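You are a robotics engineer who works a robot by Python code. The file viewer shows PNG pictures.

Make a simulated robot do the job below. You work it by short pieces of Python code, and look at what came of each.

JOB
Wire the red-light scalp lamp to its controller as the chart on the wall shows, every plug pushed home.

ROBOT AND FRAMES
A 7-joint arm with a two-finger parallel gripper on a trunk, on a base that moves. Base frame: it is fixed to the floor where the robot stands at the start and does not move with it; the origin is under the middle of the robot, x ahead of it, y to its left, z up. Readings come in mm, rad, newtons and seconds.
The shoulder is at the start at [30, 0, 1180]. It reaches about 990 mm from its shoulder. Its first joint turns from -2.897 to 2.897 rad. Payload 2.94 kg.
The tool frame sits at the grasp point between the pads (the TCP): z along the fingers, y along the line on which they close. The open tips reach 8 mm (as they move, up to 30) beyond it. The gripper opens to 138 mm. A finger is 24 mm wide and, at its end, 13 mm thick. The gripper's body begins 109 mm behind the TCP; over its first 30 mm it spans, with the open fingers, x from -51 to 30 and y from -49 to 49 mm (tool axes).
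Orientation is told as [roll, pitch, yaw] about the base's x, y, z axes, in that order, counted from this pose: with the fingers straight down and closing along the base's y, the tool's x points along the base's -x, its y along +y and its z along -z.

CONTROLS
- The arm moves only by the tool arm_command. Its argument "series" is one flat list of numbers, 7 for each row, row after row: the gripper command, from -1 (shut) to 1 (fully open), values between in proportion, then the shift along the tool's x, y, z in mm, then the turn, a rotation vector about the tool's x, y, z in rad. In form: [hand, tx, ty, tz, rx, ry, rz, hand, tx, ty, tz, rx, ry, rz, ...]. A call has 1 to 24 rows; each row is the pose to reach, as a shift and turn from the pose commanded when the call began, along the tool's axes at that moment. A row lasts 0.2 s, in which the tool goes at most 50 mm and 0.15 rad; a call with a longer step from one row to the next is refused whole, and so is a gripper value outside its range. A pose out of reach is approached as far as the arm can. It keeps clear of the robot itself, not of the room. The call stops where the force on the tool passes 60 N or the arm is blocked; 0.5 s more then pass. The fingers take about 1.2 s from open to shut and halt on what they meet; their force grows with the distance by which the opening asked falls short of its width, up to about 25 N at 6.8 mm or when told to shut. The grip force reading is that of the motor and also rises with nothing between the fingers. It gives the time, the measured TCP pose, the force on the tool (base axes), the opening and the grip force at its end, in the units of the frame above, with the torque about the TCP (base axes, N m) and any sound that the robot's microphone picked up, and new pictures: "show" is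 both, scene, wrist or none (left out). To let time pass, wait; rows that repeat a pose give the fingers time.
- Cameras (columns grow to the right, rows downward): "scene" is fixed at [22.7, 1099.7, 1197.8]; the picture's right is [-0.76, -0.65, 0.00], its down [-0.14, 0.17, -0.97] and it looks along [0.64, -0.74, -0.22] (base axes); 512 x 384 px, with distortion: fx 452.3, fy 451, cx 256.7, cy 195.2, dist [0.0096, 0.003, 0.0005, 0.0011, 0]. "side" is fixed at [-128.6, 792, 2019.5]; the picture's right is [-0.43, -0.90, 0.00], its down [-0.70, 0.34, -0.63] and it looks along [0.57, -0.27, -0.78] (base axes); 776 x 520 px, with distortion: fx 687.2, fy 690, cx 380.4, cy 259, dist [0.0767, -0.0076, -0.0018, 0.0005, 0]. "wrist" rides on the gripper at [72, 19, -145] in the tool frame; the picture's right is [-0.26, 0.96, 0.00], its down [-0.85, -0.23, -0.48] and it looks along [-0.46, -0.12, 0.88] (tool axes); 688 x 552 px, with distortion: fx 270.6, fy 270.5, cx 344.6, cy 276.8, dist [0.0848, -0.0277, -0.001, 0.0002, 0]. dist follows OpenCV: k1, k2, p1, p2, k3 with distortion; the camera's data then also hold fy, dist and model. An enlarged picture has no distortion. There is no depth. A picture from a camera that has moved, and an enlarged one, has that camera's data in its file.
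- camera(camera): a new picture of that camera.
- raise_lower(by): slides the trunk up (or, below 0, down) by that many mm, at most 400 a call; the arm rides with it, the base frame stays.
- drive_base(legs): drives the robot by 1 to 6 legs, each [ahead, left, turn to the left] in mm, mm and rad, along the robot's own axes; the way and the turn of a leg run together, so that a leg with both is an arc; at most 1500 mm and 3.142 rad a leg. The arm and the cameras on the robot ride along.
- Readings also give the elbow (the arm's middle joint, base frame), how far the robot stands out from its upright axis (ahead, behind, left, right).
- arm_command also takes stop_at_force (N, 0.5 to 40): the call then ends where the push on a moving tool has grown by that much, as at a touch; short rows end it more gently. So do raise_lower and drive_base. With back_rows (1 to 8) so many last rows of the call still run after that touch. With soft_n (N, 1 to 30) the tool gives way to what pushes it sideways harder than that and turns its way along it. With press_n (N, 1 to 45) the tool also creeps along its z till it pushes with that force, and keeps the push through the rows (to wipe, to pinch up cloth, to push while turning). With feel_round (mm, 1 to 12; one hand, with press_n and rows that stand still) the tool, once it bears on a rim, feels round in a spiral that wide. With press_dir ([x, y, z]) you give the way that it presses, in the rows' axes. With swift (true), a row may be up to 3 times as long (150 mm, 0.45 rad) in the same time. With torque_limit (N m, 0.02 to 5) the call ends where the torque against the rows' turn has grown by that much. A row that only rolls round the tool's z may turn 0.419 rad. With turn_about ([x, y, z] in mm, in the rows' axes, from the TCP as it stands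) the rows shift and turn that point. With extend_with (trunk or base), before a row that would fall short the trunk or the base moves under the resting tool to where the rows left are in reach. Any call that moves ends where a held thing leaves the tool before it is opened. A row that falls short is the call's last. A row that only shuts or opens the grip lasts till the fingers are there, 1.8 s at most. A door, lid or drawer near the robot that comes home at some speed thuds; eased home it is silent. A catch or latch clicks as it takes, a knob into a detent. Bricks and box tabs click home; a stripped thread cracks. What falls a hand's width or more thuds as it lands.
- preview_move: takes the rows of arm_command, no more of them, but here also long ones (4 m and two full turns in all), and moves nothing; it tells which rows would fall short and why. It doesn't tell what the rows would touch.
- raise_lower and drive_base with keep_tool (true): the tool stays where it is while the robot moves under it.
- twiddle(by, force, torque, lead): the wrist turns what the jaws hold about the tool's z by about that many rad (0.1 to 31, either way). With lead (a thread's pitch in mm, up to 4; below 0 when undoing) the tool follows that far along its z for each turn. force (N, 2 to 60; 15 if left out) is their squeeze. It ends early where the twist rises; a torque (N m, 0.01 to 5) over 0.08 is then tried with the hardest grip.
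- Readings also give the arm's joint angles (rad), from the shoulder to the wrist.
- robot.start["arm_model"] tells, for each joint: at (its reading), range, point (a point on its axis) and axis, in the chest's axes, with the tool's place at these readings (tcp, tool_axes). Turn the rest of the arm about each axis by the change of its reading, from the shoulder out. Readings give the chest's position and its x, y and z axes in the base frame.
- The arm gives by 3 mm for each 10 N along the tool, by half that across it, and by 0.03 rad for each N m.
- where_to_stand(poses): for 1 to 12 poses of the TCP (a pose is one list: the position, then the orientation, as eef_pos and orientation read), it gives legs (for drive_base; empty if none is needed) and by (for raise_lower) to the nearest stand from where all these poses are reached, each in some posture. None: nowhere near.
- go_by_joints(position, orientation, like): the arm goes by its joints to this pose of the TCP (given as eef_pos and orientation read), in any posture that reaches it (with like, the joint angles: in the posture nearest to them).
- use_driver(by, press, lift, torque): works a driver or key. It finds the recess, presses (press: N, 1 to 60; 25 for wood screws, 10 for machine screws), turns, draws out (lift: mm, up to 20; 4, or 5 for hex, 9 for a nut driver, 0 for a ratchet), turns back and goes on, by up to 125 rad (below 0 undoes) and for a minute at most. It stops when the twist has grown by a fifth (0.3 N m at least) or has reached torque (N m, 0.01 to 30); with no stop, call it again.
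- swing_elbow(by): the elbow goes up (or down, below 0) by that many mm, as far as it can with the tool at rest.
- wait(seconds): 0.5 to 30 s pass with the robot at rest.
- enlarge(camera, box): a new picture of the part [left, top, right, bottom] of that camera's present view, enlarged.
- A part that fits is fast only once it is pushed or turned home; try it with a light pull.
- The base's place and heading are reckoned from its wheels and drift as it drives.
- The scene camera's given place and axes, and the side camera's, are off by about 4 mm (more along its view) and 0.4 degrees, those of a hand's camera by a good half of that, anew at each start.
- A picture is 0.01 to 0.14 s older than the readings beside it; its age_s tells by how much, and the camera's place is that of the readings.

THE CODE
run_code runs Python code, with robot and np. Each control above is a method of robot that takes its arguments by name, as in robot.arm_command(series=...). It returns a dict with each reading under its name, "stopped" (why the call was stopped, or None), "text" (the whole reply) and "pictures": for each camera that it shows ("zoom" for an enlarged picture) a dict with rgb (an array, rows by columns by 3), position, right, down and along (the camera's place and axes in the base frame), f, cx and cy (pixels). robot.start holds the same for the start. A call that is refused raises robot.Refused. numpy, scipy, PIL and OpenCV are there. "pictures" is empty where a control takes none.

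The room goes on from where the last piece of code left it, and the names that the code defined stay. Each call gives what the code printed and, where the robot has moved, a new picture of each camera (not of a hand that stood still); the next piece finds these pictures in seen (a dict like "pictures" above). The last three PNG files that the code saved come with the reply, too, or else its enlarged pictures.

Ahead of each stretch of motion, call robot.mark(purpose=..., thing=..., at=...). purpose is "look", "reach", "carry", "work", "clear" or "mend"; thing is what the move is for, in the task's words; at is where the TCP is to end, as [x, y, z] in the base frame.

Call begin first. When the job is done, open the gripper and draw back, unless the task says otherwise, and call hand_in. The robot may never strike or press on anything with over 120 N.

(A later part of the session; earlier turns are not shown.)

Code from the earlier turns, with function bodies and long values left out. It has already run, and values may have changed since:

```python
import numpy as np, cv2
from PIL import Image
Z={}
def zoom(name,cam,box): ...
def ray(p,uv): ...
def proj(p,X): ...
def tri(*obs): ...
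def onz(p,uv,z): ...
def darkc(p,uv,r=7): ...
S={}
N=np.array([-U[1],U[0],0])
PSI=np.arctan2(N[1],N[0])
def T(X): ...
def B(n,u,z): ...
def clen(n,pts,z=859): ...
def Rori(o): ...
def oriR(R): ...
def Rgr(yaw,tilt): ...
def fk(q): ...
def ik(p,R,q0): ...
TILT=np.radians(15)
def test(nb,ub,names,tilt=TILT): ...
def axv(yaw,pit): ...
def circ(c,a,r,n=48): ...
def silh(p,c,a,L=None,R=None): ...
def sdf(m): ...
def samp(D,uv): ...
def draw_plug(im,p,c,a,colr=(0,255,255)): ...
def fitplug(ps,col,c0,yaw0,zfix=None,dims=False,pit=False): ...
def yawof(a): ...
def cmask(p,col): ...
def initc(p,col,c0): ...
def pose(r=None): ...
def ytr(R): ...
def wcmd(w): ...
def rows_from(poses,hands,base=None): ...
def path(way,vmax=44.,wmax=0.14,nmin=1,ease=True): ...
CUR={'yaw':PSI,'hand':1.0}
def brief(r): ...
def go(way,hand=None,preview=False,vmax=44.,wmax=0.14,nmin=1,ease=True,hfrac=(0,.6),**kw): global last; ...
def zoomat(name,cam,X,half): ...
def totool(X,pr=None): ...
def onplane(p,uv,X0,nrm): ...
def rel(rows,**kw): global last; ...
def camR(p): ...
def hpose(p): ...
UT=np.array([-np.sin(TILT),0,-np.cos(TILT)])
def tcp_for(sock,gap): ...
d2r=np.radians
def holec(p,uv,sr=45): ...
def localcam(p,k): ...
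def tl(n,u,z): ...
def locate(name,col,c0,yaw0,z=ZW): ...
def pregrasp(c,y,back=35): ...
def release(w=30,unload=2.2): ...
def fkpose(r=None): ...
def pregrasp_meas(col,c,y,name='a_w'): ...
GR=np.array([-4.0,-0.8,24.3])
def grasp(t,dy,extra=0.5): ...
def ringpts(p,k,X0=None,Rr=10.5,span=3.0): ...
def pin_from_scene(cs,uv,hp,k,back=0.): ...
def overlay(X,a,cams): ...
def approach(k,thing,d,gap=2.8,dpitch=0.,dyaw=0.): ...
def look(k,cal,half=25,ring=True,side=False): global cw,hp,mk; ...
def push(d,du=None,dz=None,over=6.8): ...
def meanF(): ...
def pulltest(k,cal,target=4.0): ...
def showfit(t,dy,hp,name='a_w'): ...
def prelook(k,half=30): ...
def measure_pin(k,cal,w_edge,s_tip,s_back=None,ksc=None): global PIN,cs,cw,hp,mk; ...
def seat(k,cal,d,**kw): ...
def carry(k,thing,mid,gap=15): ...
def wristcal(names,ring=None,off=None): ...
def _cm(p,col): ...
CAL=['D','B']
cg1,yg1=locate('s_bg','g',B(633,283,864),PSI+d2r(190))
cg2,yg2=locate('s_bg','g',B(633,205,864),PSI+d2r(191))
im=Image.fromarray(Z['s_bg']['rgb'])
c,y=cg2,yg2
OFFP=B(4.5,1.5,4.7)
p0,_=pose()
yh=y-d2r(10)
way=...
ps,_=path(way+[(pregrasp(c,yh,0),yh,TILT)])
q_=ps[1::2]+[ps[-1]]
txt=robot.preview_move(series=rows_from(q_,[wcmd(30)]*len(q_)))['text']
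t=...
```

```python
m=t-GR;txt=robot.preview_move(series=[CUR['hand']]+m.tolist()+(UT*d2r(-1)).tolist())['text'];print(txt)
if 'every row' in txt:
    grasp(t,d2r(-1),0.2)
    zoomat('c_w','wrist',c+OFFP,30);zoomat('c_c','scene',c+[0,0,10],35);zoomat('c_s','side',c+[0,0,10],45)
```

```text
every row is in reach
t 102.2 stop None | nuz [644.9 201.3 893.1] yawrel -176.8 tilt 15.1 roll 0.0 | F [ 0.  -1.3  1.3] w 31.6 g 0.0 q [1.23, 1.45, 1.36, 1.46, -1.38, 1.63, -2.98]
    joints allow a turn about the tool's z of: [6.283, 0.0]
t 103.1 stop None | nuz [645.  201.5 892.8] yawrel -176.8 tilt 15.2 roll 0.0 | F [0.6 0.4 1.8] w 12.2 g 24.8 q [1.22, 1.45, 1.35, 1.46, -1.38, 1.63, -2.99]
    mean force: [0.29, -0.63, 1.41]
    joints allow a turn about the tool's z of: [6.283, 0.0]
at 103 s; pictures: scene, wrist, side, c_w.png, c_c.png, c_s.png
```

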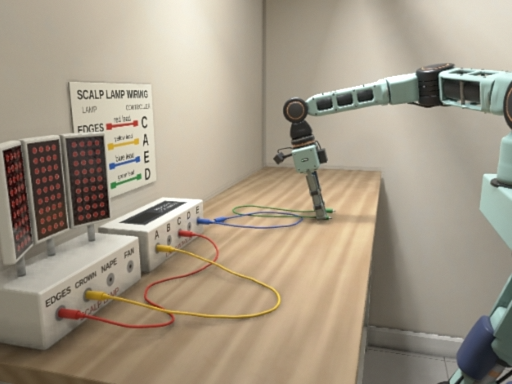

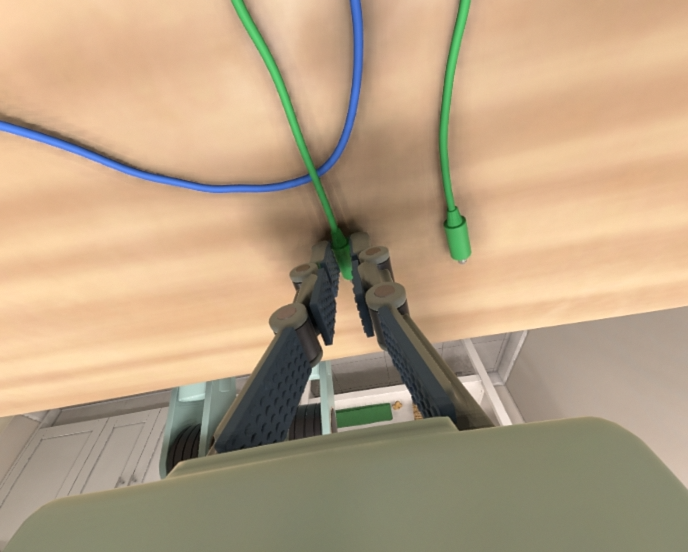

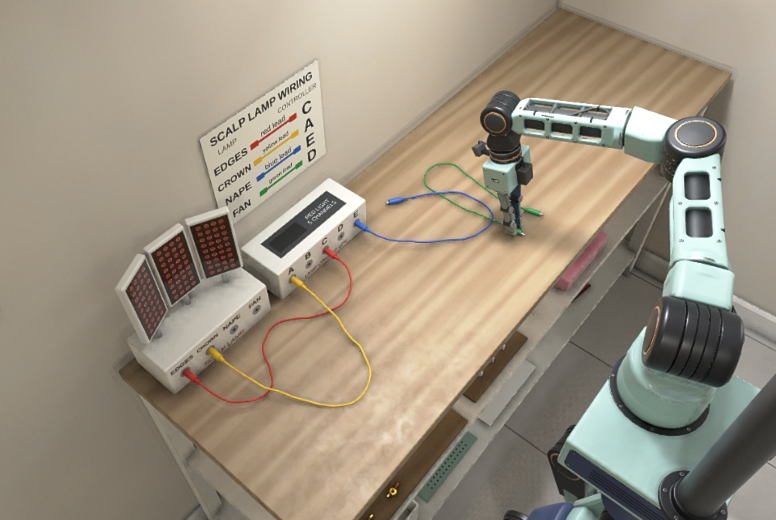

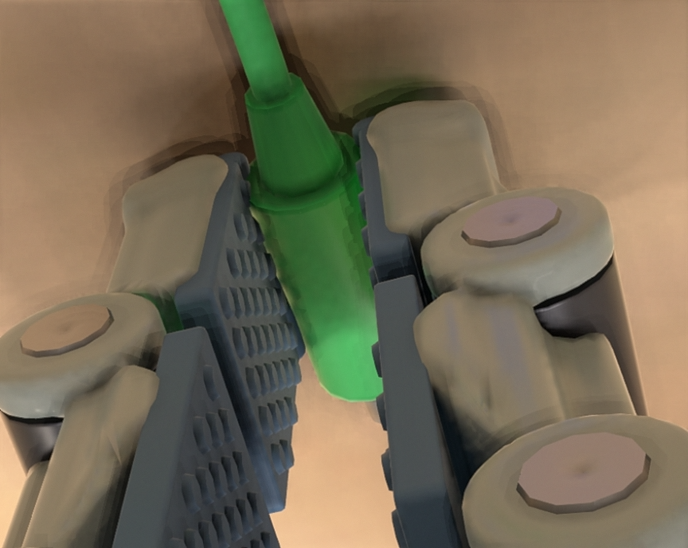

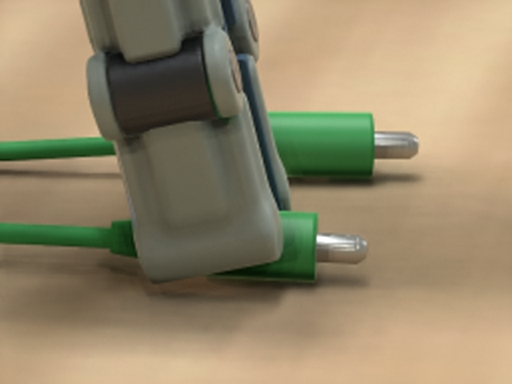

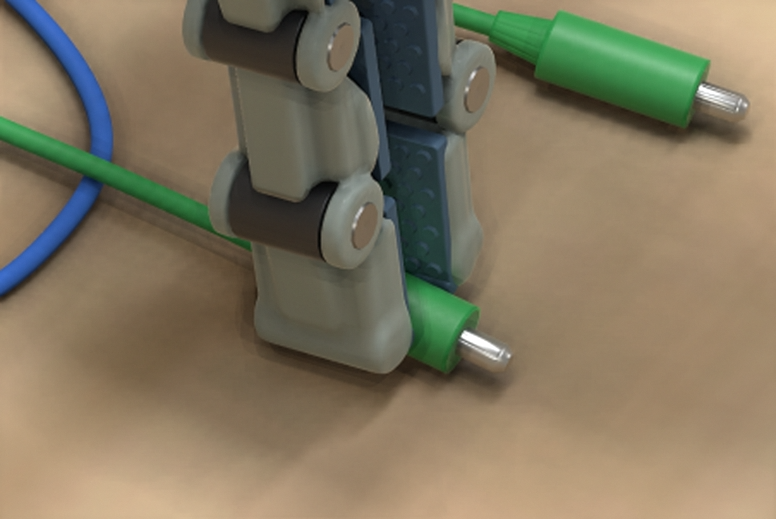

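```python
hp=hpose(Z['c_w']);print(T(hp[0]))
for a_,b_ in [((146,281),(256,339)),((282,260),(397,373))]:
    X,e=tri((Z['c_c'],a_),(Z['c_s'],b_));print('finger',totool(X,hp),T(X),e)
X=tri((Z['c_c'],(368,249)),(Z['c_s'],(512,361)))[0];print('pin',T(X),totool(X,hp))
X1=tri((Z['c_c'],(419,145)),(Z['c_s'],(749,109)))[0];print('other pin',T(X1))
X2=tri((Z['c_c'],(317,247)),(Z['c_s'],(463,340)))[0];print('body front',T(X2))
print('relief end',T(onplane(Z['c_c'],(111,237),X,hp[1][:,1])),T(onplane(Z['c_c'],(368,249),X,hp[1][:,1])))
```

```text
[645.1 200.7 891.5]
finger [ 10.7 -18.1  28.9] [646.8 182.4 860.7] [2.0, 2.0]
finger [-14.2 -13.9  31.3] [622.4 188.  865. ] [2.3, 2.3]
pin [608.8 204.  863.9] [-27.9   1.3  36.2]
other pin [608.2 281.4 864.3]
body front [618.  202.7 863.9]
relief end [658.3 201.3 863.9] [610.8 203.9 864.6]
at 103 s; pictures: none, as the robot has not moved
```

```python
PIN=np.array([-26,0,29.3]);p0,_=pose();OFF=B(2.3,0.7,7.2)
carry('D','green lead plug to controller socket D',[(p0+B(3,-10,38),PSI+d2r(172),TILT),(B(655,70,965),PSI+d2r(112),TILT),(B(705,-55,970),PSI+d2r(50),TILT)])
```

```text
t 109.3 stop None | nuz [853.9 -78.5 920.9] yawrel 0.2 tilt 14.8 roll -0.4 | F [ 0.1  0.5 -0.2] w 12.2 g 24.9 q [0.61, 1.09, 0.98, 1.5, -1.17, 0.89, 0.7]
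    joints allow a turn about the tool's z of: [3.665, -3.665]
at 109 s; pictures: scene, wrist, side, d_w.png, d_c.png, d_s.png
```

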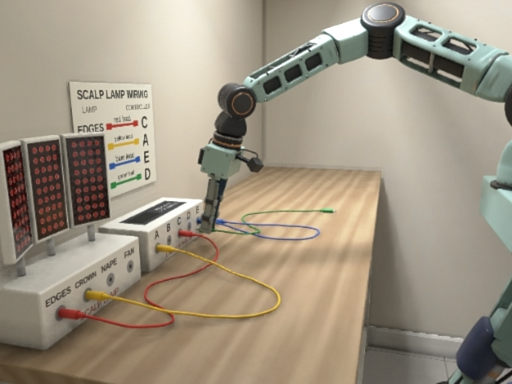

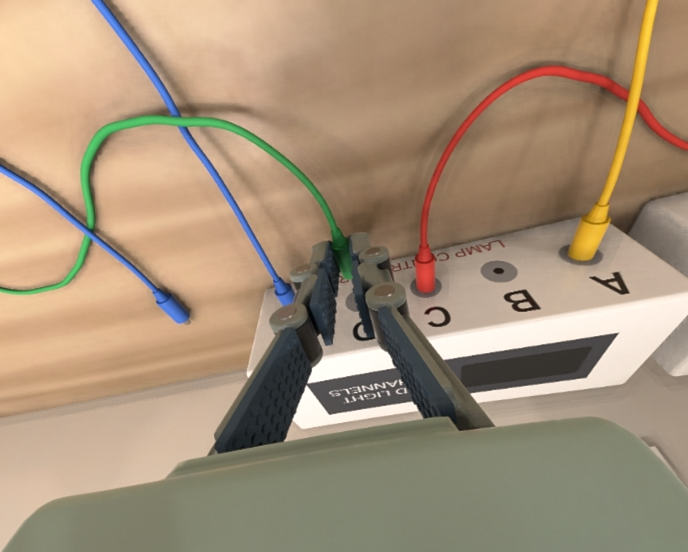

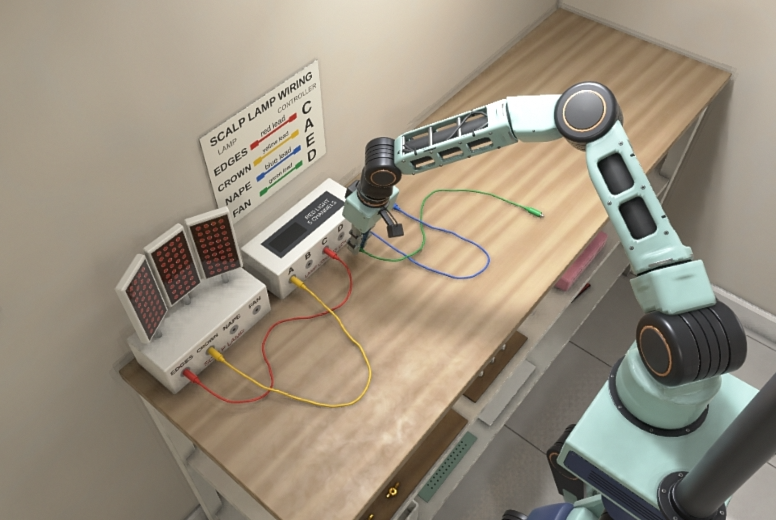

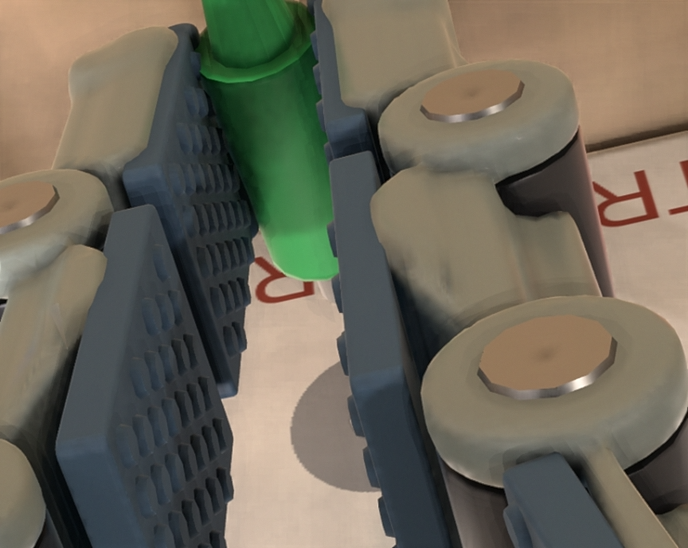

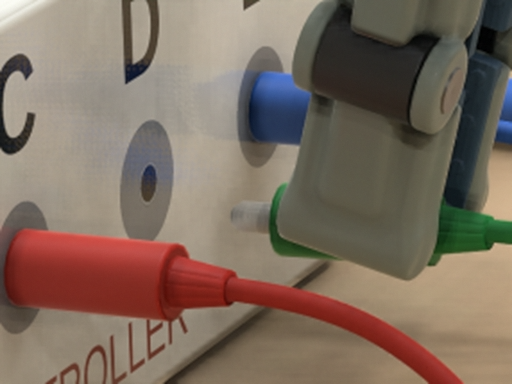

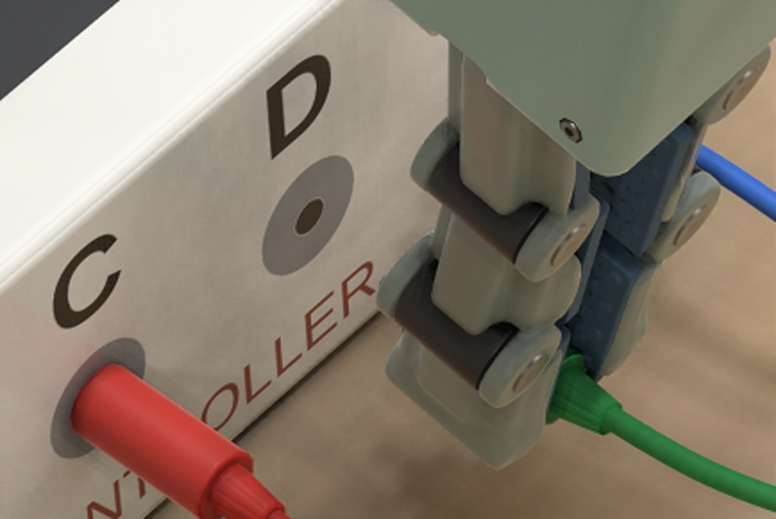

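```python
CAL=['B','A*','C*']
d=measure_pin('D',CAL,(319,287),(231,215),(491,231))
Image.open('o0.png').save('ov_w.png')
if abs(d[1])<4 and abs(d[2])<6 and -20<d[0]<-8:
    approach('D','green lead plug into controller socket D',d,gap=3.2)
    d=look('D',CAL)
```

```text
rings [('D_ring', 21, 0.03)]
wristcal off [0.9 1.4 9.2] rot deg [-0.27, -0.06, 0.36] res mm [-0.01, -0.02]
pin-sock [-15.3   0.2  -4.6] in tool [-24.7   0.4  29.2] hand ypr [ 0.5 14.9 -0.7]
axis deg [57.3 -1.6 -1. ] 47.7
t 110.2 stop None | nuz [868.7 -79.3 927.4] yawrel 0.2 tilt 14.8 roll -0.4 | F [ 0.2 -0.5 -0.2] w 12.2 g 25.0 q [0.59, 1.1, 0.98, 1.44, -1.15, 0.91, 0.66]
    joints allow a turn about the tool's z of: [3.665, -3.665]
rings [('D_ring', 11, 0.03)]
wristcal off [2.  1.3 7.7] rot deg [-0.24, -0.07, 0.43] res mm [-0.01, -0.03]
model pin-sock [-3.8 -1.2  1.4] hand ypr [ 0.6 14.9 -0.6]
at 110 s; pictures: scene, wrist, side, ov_w.png, d_w.png, d_c.png
```

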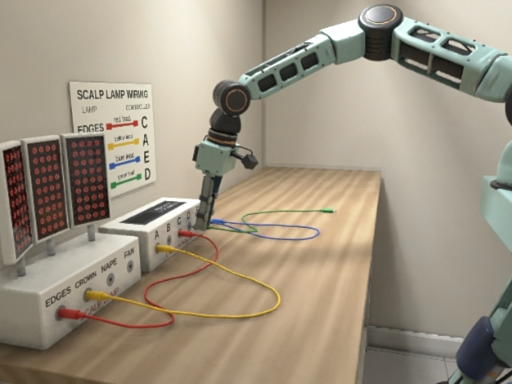

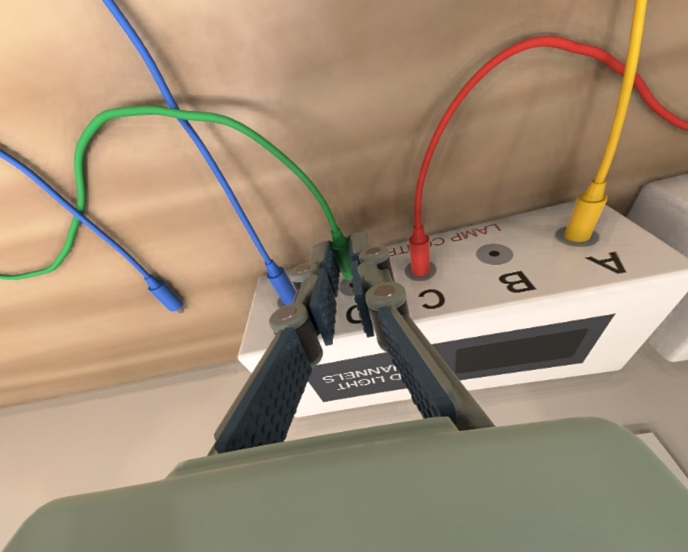

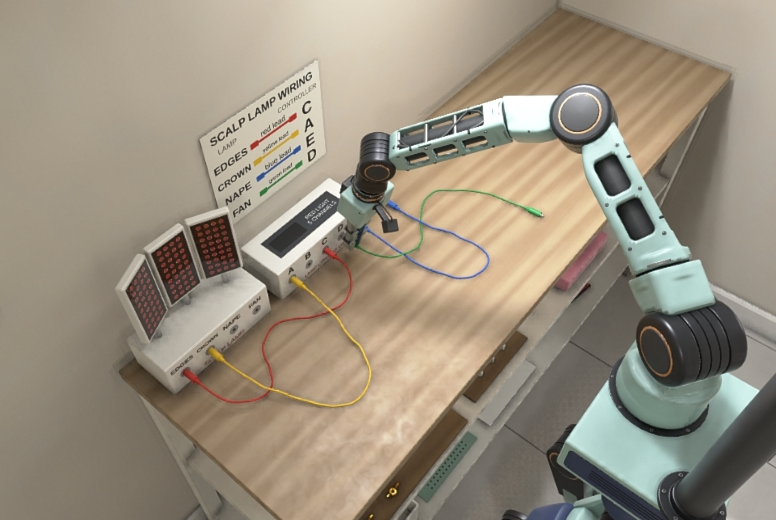

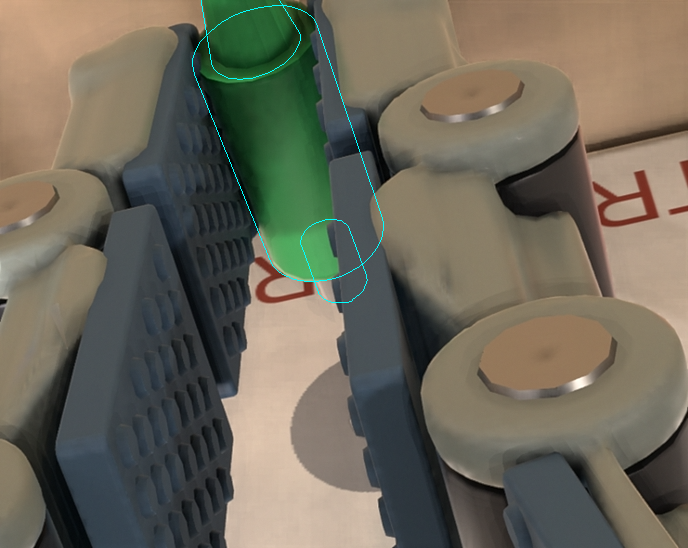

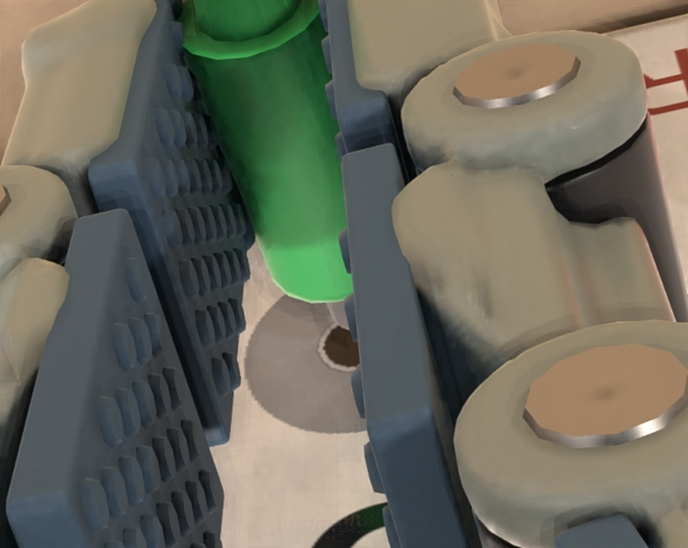

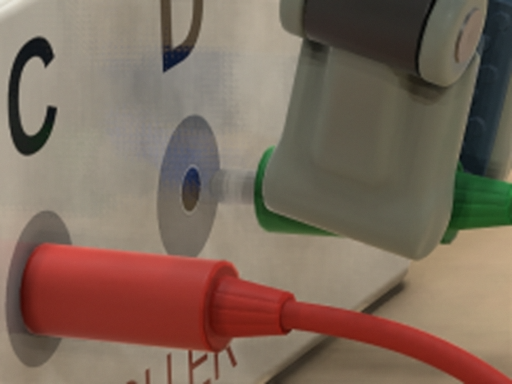

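```python
d=measure_pin('D',['B'],(327,308),(211,185))
if abs(d[1])<2 and abs(d[2])<2:
    seat('D',['B','D*'],d)
zoom('s_bg','side',[360,160,560,295])
```

```text
rings [('D_ring', 11, 0.03)]
wristcal off [2.  1.3 7.7] rot deg [-0.24, -0.07, 0.43] res mm [-0.01, -0.03]
pin-sock [-3.7 -1.   1.1] in tool [-24.8   0.2  29.6] hand ypr [ 0.6 14.9 -0.6]
t 113.3 stop None | nuz [881.9 -78.  927.1] yawrel 0.0 tilt 13.8 roll -0.3 | F [-17.3   1.3   1.8] w 12.2 g 24.6 q [0.55, 1.14, 0.98, 1.34, -1.11, 0.96, 0.6]
    mean force: [-15.65, -8.37, 2.35]
    joints allow a turn about the tool's z of: [3.491, -3.665]
    heard: snap
wristcal off [3.3 2.1 7.3] rot deg [0.01, -0.01, 0.01] res mm [0.0, -0.0]
model pin-sock [8.7 0.4 0.1] hand ypr [-0.1 13.7 -0.5]
NOT SEATED YET
at 113 s; pictures: scene, wrist, side, d_w.png, d_c.png, s_bg.png
```

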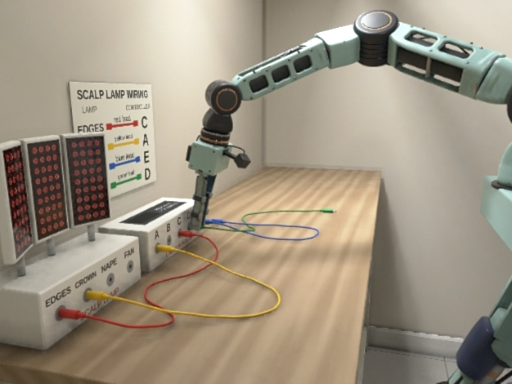

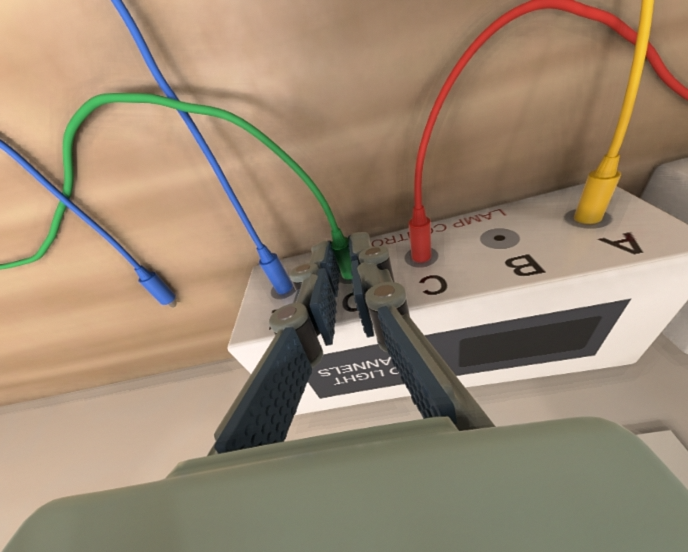

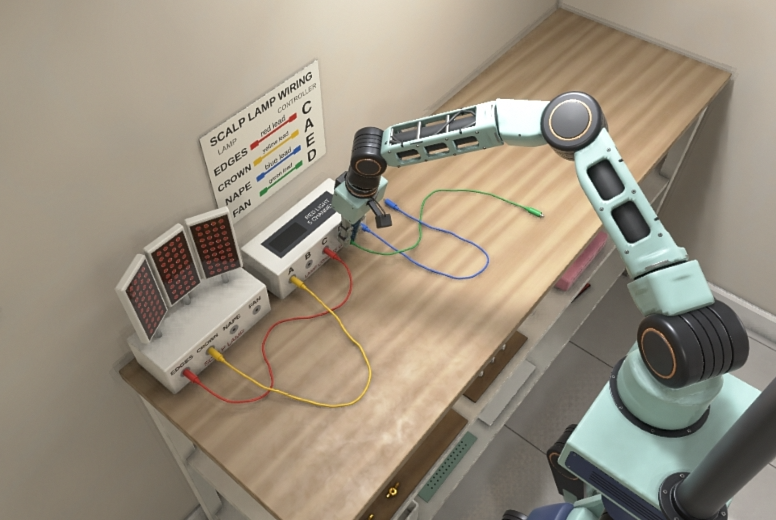

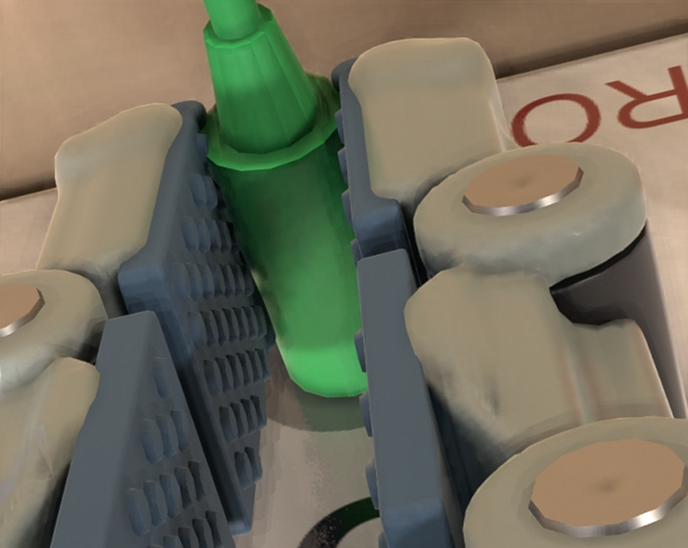

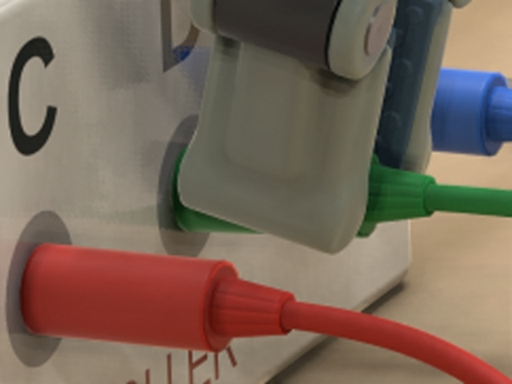

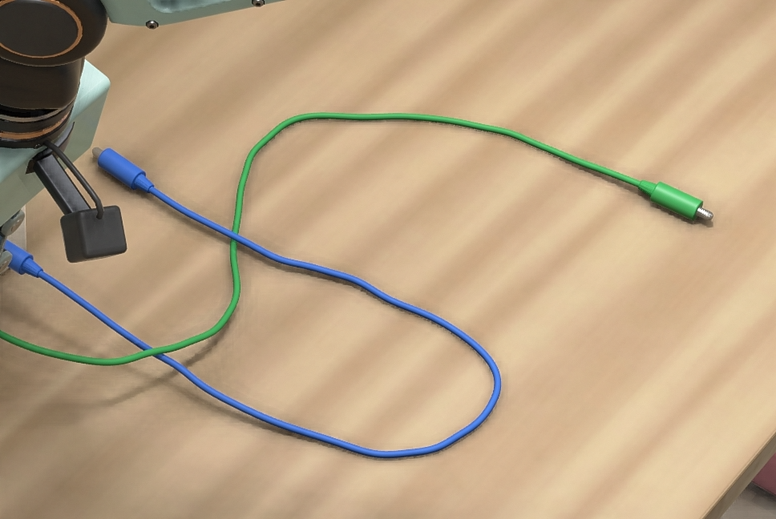

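```python
s_=10.0
rel([(-1,tl(-s_*f_,0,0)) for f_ in (.35,.65,.87,1,1,1)],show='none');print(meanF())
zoomat('d_c','scene',S['D']-10*N,28)
cb1,yb1=locate('s_bg','b',onz(Z['s_bg'],(120,168),864),PSI+d2r(0));cg1,yg1=locate('s_bg','g',onz(Z['s_bg'],(677,200),864),PSI+d2r(190))
for nm,pts in {'g':[(0,335),(110,362),(200,338),(236,290),(240,190),(300,118),(420,118),(520,135),(640,185)],'b':[(40,273),(150,352),(260,415),(390,455),(490,410),(470,340),(360,283),(235,238),(152,190)]}.items(): print(nm,[T(onz(Z['s_bg'],p,860))[:2].round().tolist() for p in pts])
```

```text
t 114.6 stop None | nuz [880.7 -78.6 925.8] yawrel 0.1 tilt 15.0 roll -0.2 | F [ 4.2 -1.3 -2.9] w 12.2 g 25.2 q [0.57, 1.12, 0.97, 1.39, -1.13, 0.92, 0.63]
    mean force: [3.2, 2.69, -3.85]
    joints allow a turn about the tool's z of: [3.665, -3.665]
[ 4.  -1.1 -3.9]
s_bg [896.1  86.9 864.1] yawrel -4.0 res 0.58
s_bg [626.7 275.9 864.1] yawrel 184.9 res 0.14
g [[869.0, -56.0], [808.0, -31.0], [780.0, 15.0], [786.0, 57.0], [833.0, 121.0], [841.0, 192.0], [785.0, 239.0], [730.0, 265.0], [652.0, 277.0]]
b [[882.0, -5.0], [796.0, -11.0], [720.0, -7.0], [648.0, 16.0], [624.0, 77.0], [661.0, 112.0], [735.0, 107.0], [812.0, 89.0], [873.0, 87.0]]
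at 115 s; pictures: scene, wrist, side, d_c.png
```

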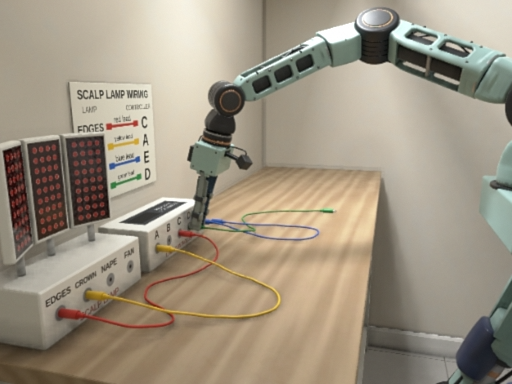

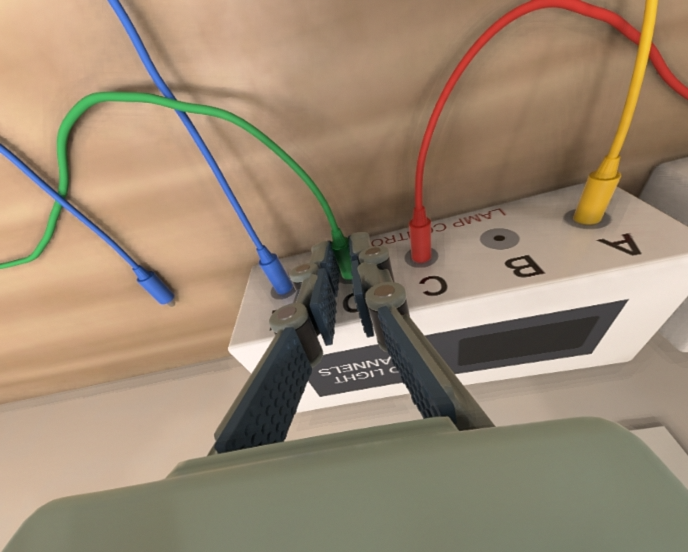

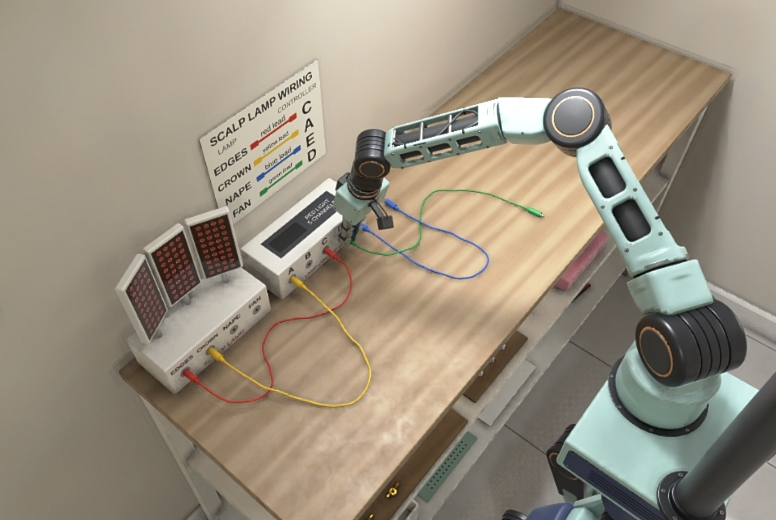

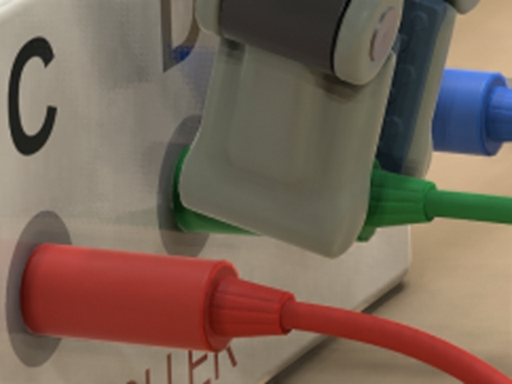

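```python
c,y=cb1,yb1;OFFP=B(5,2.5,4.9)
p0,_=pose()
robot.mark(purpose='clear',thing='green lead plug in socket D',at=(p0+B(-12,0,38)).tolist())
release(w=28,unload=1.8)
robot.mark(purpose='reach',thing='blue lead, second plug',at=pregrasp(c,y,0).tolist())
way=[(p0+B(-14,0,38),PSI,TILT),(B(858,10,972),PSI+d2r(-2),TILT),(pregrasp(c,y,58),y,TILT),(pregrasp(c,y),y,TILT)]
go(way,show='none')
zoomat('a_w','wrist',c+OFFP+[0,0,5],45);t,dy,hp=pregrasp_meas('b',c,y);showfit(t,dy,hp);zoomat('a_c','scene',S['D']-15*N,45)
```

```text
t 115.3 stop None | nuz [879.  -79.9 928.3] yawrel 0.1 tilt 15.0 roll -0.2 | F [ 0.3 -0.4  0.2] w 27.9 g 0.0 q [0.57, 1.12, 0.97, 1.39, -1.13, 0.92, 0.63]
    joints allow a turn about the tool's z of: [3.665, -3.665]
t 117.2 stop None | nuz [883.   87.6 923.9] yawrel -4.0 tilt 14.8 roll 0.2 | F [ 0.3 -0.5  0.1] w 27.9 g 0.1 q [0.78, 1.21, 1.01, 1.23, -1.09, 0.97, 0.34]
    joints allow a turn about the tool's z of: [3.665, -3.316]
z cam/eef/fk [923.5 923.9] 922.8
a_w [903.5  86.9 868.4] yawrel -4.6 res 0.23
plug in tool [-3.   0.7 57.8] dyaw -0.6
at 117 s; pictures: scene, wrist, side, a_w.png, a_c.png
```

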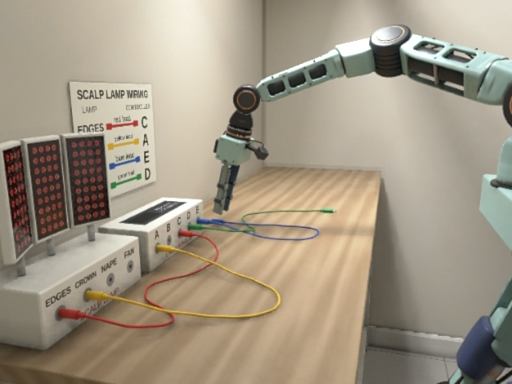

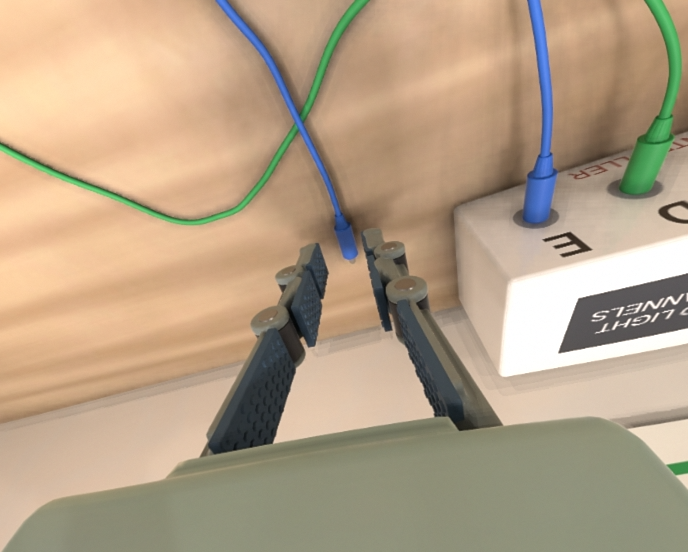

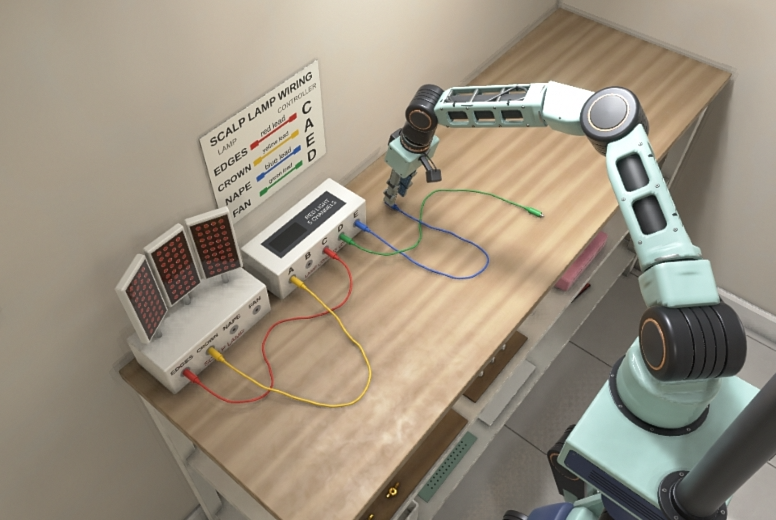

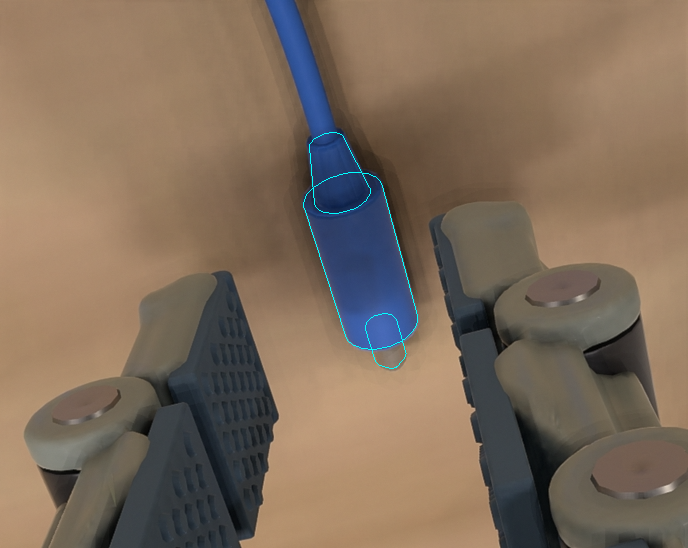

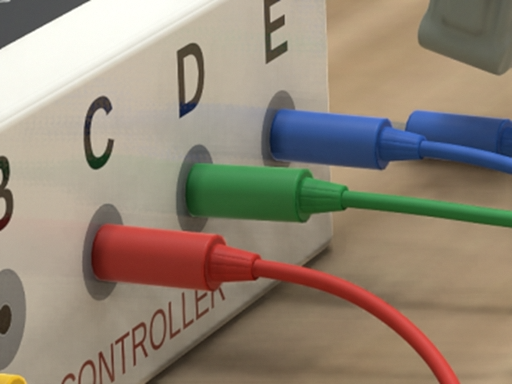

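```python
grasp(t,dy,0.3)
PIN=np.array([-25.3,0,28.8]);p0,_=pose();tgt=tcp_for('NAPE',15)
mid=[(p0+B(-15,0,42),PSI+d2r(-4),TILT),(B(770,30,985),PSI+d2r(10),TILT),(B(735,-120,985),PSI+d2r(30),TILT),(B(765,-310,975),PSI+d2r(22),TILT)]
ps,_=path(mid+[(tgt+B(-45,0,16),PSI+d2r(4),TILT),(tgt,PSI,TILT),(tcp_for('NAPE',-19),PSI,TILT)]);print(len(ps));q_=ps if len(ps)<=24 else ps[1::2]+[ps[-1]]
print(robot.preview_move(series=rows_from(q_,[-1]*len(q_)))['text'])
zoomat('c_w','wrist',c+OFFP,30)
```

```text
t 118.3 stop None | nuz [890.9  86.2 891.7] yawrel -4.4 tilt 14.7 roll 0.2 | F [ 0.8 -0.1 -0.7] w 27.9 g 0.2 q [0.75, 1.26, 0.97, 1.19, -1.11, 0.93, 0.35]
    joints allow a turn about the tool's z of: [3.665, -3.316]
t 119.1 stop None | nuz [891.2  86.6 891.4] yawrel -4.4 tilt 14.7 roll 0.2 | F [-0.6 -1.3  1. ] w 13.0 g 24.5 q [0.75, 1.26, 0.97, 1.18, -1.11, 0.93, 0.35]
    mean force: [-0.65, 0.42, 1.09]
    joints allow a turn about the tool's z of: [3.665, -3.316]
18
every row is in reach
at 119 s; pictures: scene, wrist, side, c_w.png
```

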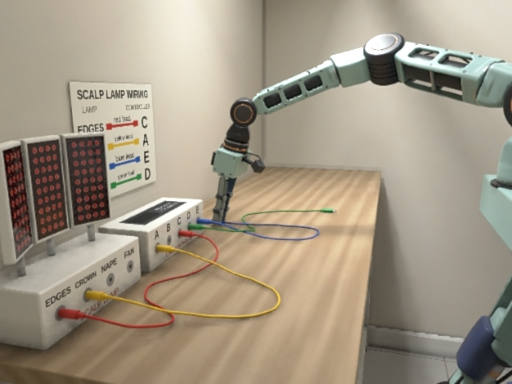

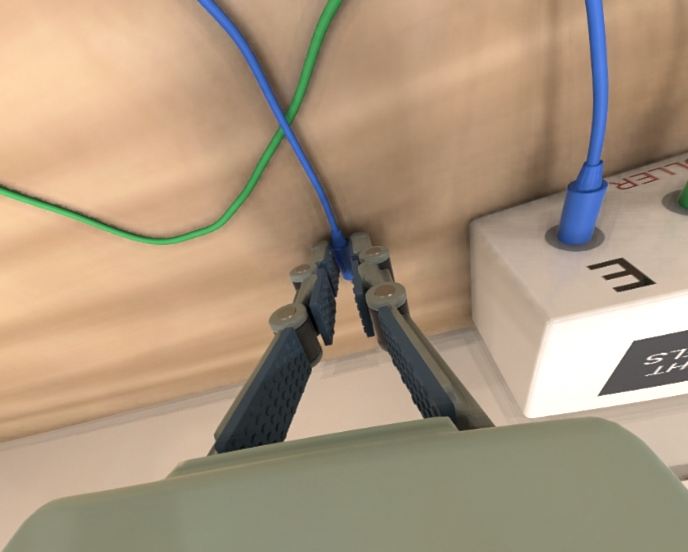

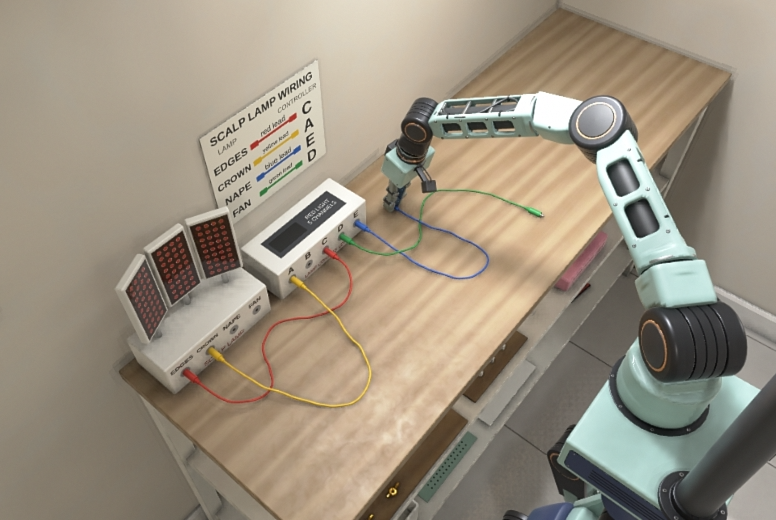

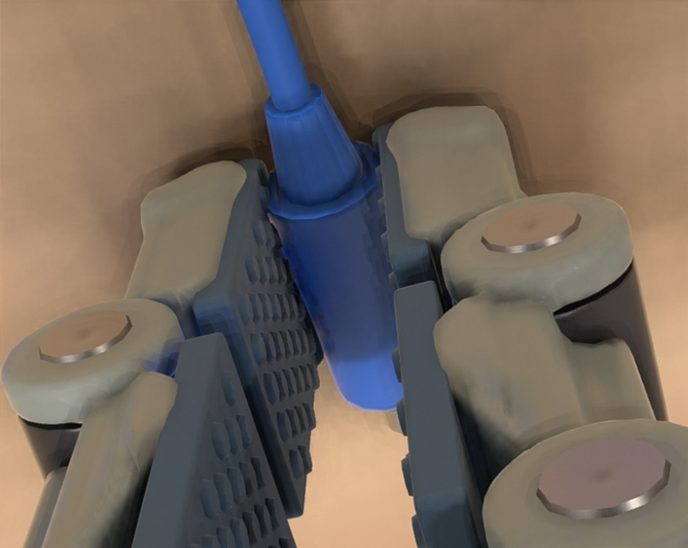

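```python
robot.mark(purpose='carry',thing='blue lead plug to lamp socket NAPE',at=tcp_for('NAPE',0).tolist())
go([(p0+B(-15,0,42),PSI+d2r(-4),TILT),(B(770,30,985),PSI+d2r(8),TILT),(B(735,-120,985),PSI+d2r(25),TILT),(B(750,-260,980),PSI+d2r(25),TILT)],show='none',vmax=36)
zoom('s_m','side',[290,170,560,350]);zoom('c_m','scene',[150,190,350,320])
```

```text
t 122.5 stop None | nuz [ 751.6 -261.6  977.6] yawrel 25.1 tilt 14.9 roll -0.1 | F [ 0.2  1.5 -0.8] w 13.0 g 25.0 q [0.49, 0.92, 1.14, 1.81, -1.14, 0.88, 0.68]
    joints allow a turn about the tool's z of: [4.014, -3.665]
at 123 s; pictures: scene, wrist, side, s_m.png, c_m.png
```

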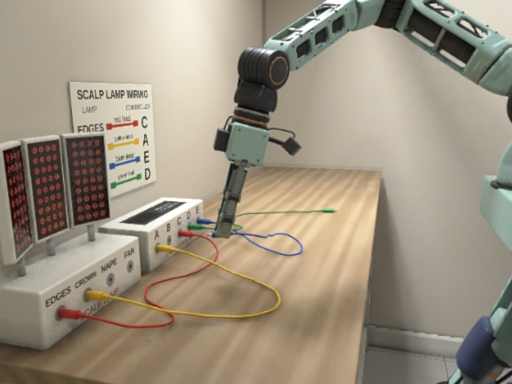

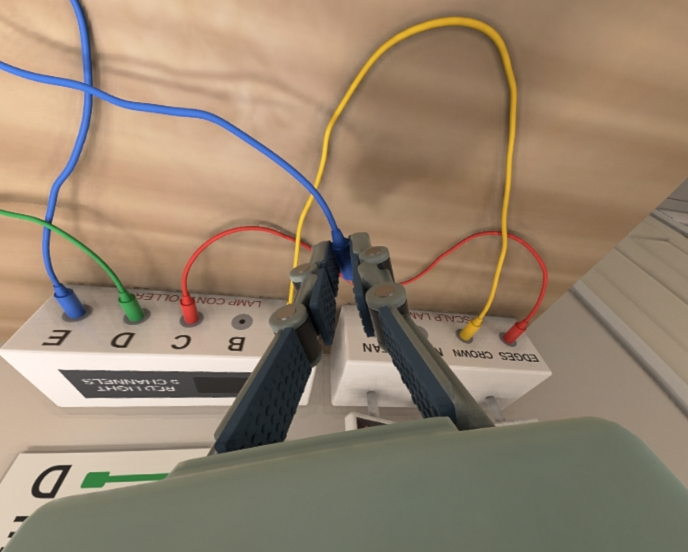

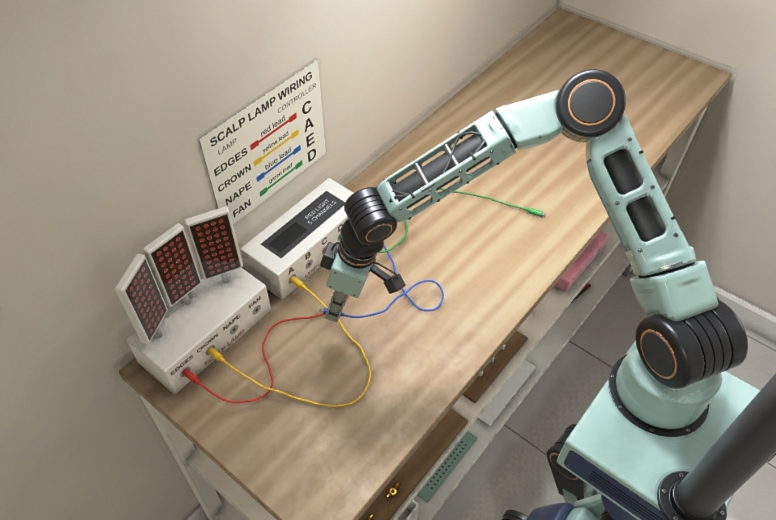

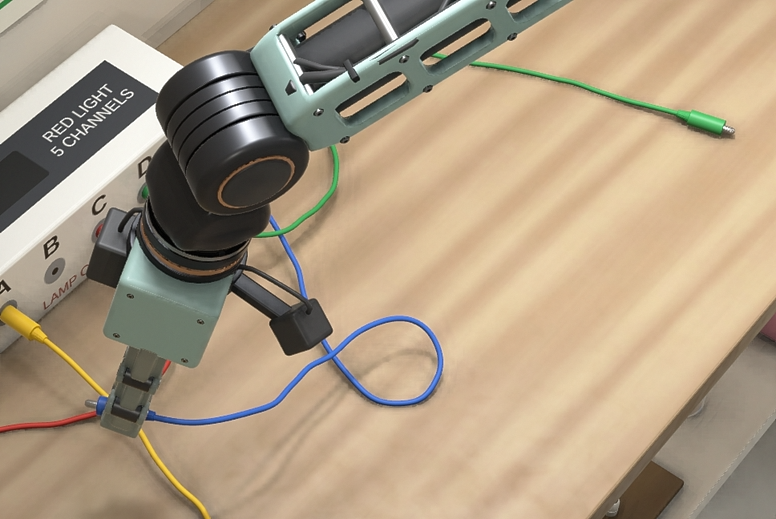

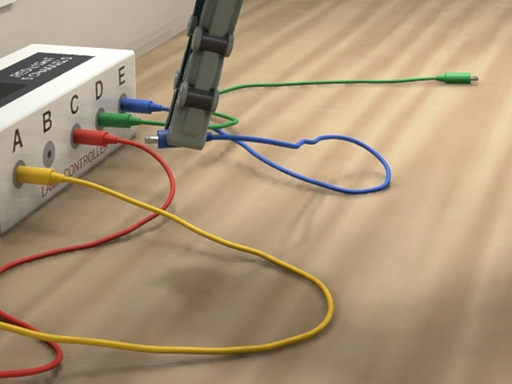

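```python
tgt=tcp_for('NAPE',15)
go([(B(785,-350,962),PSI+d2r(15),TILT),(tgt+B(-32,2,10),PSI+d2r(3),TILT),(tgt,PSI,TILT)],show='none',vmax=22)
prelook('NAPE');zoom('s_m','side',[230,200,470,380])
```

```text
t 125.0 stop None | nuz [ 856.  -387.3  925.2] yawrel -0.0 tilt 15.4 roll -0.1 | F [-0.8 -0.  -1. ] w 13.0 g 25.1 q [-0.06, 1.2, 0.92, 1.12, -1.16, 1.07, 1.03]
    joints allow a turn about the tool's z of: [2.094, -4.014]
at 125 s; pictures: scene, wrist, side, d_c.png, d_s.png, s_m.png
```

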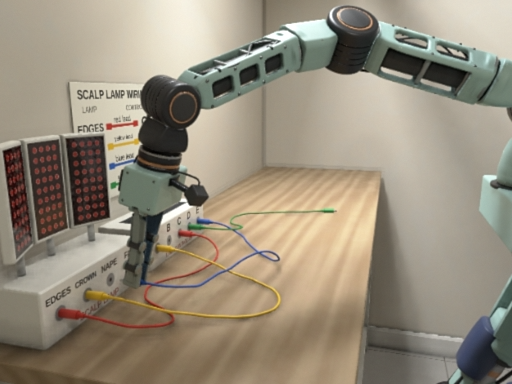

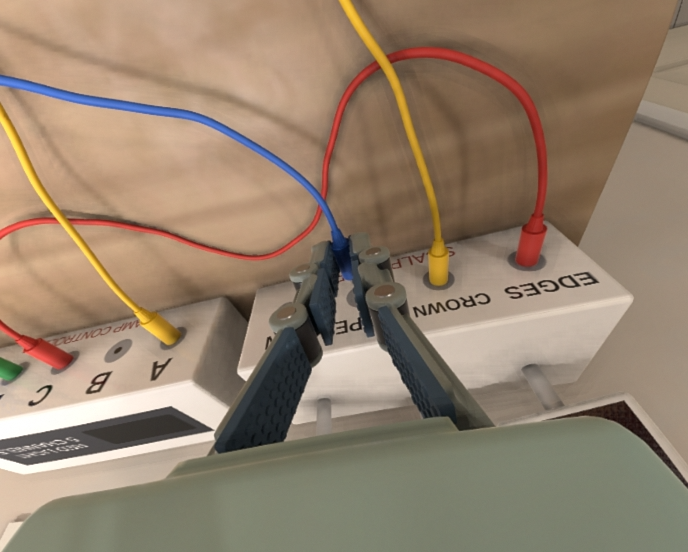

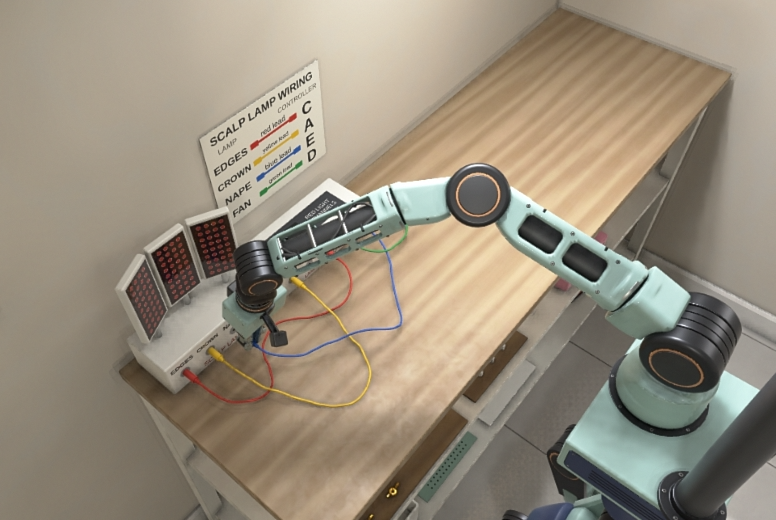

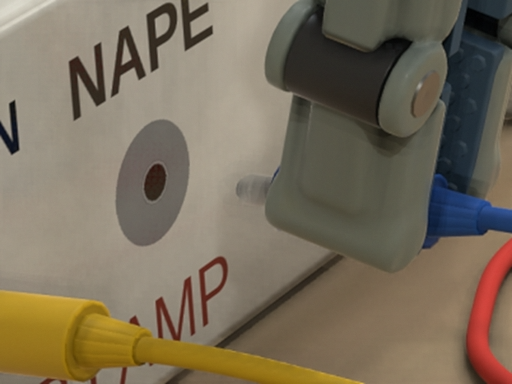

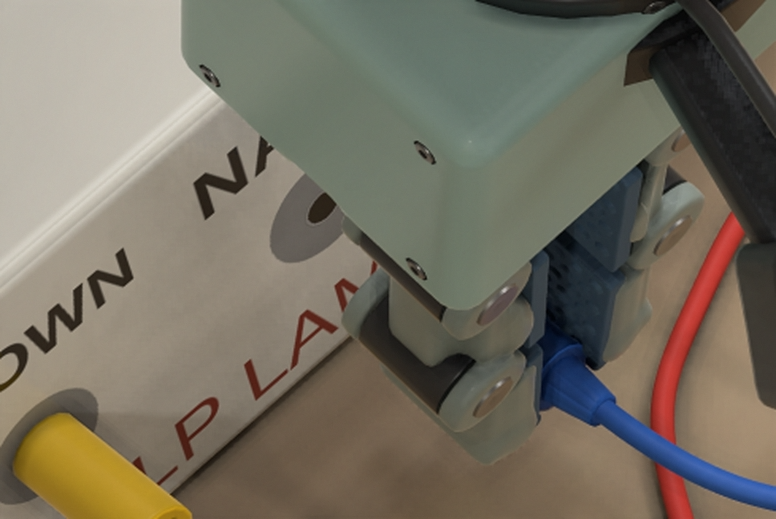

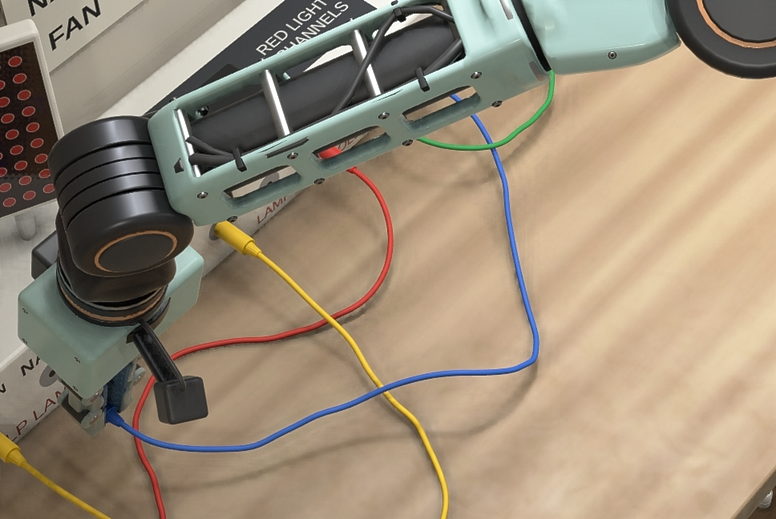

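```python
CAL=['B','CROWN*','EDGES*']
mk,x=wristcal(CAL,'NAPE')
Image.fromarray(Z['d_w']['rgb']).save('d_w.png')
zoomat('e_w','wrist',S['CROWN']+OFF,30)
```

```text
rings [('NAPE_ring', 19, 0.03)]
wristcal off [2.7 1.3 7.8] rot deg [-0.22, -0.05, 0.24] res mm [0.0, 0.01]
at 125 s; pictures: d_w.png, e_w.png
```

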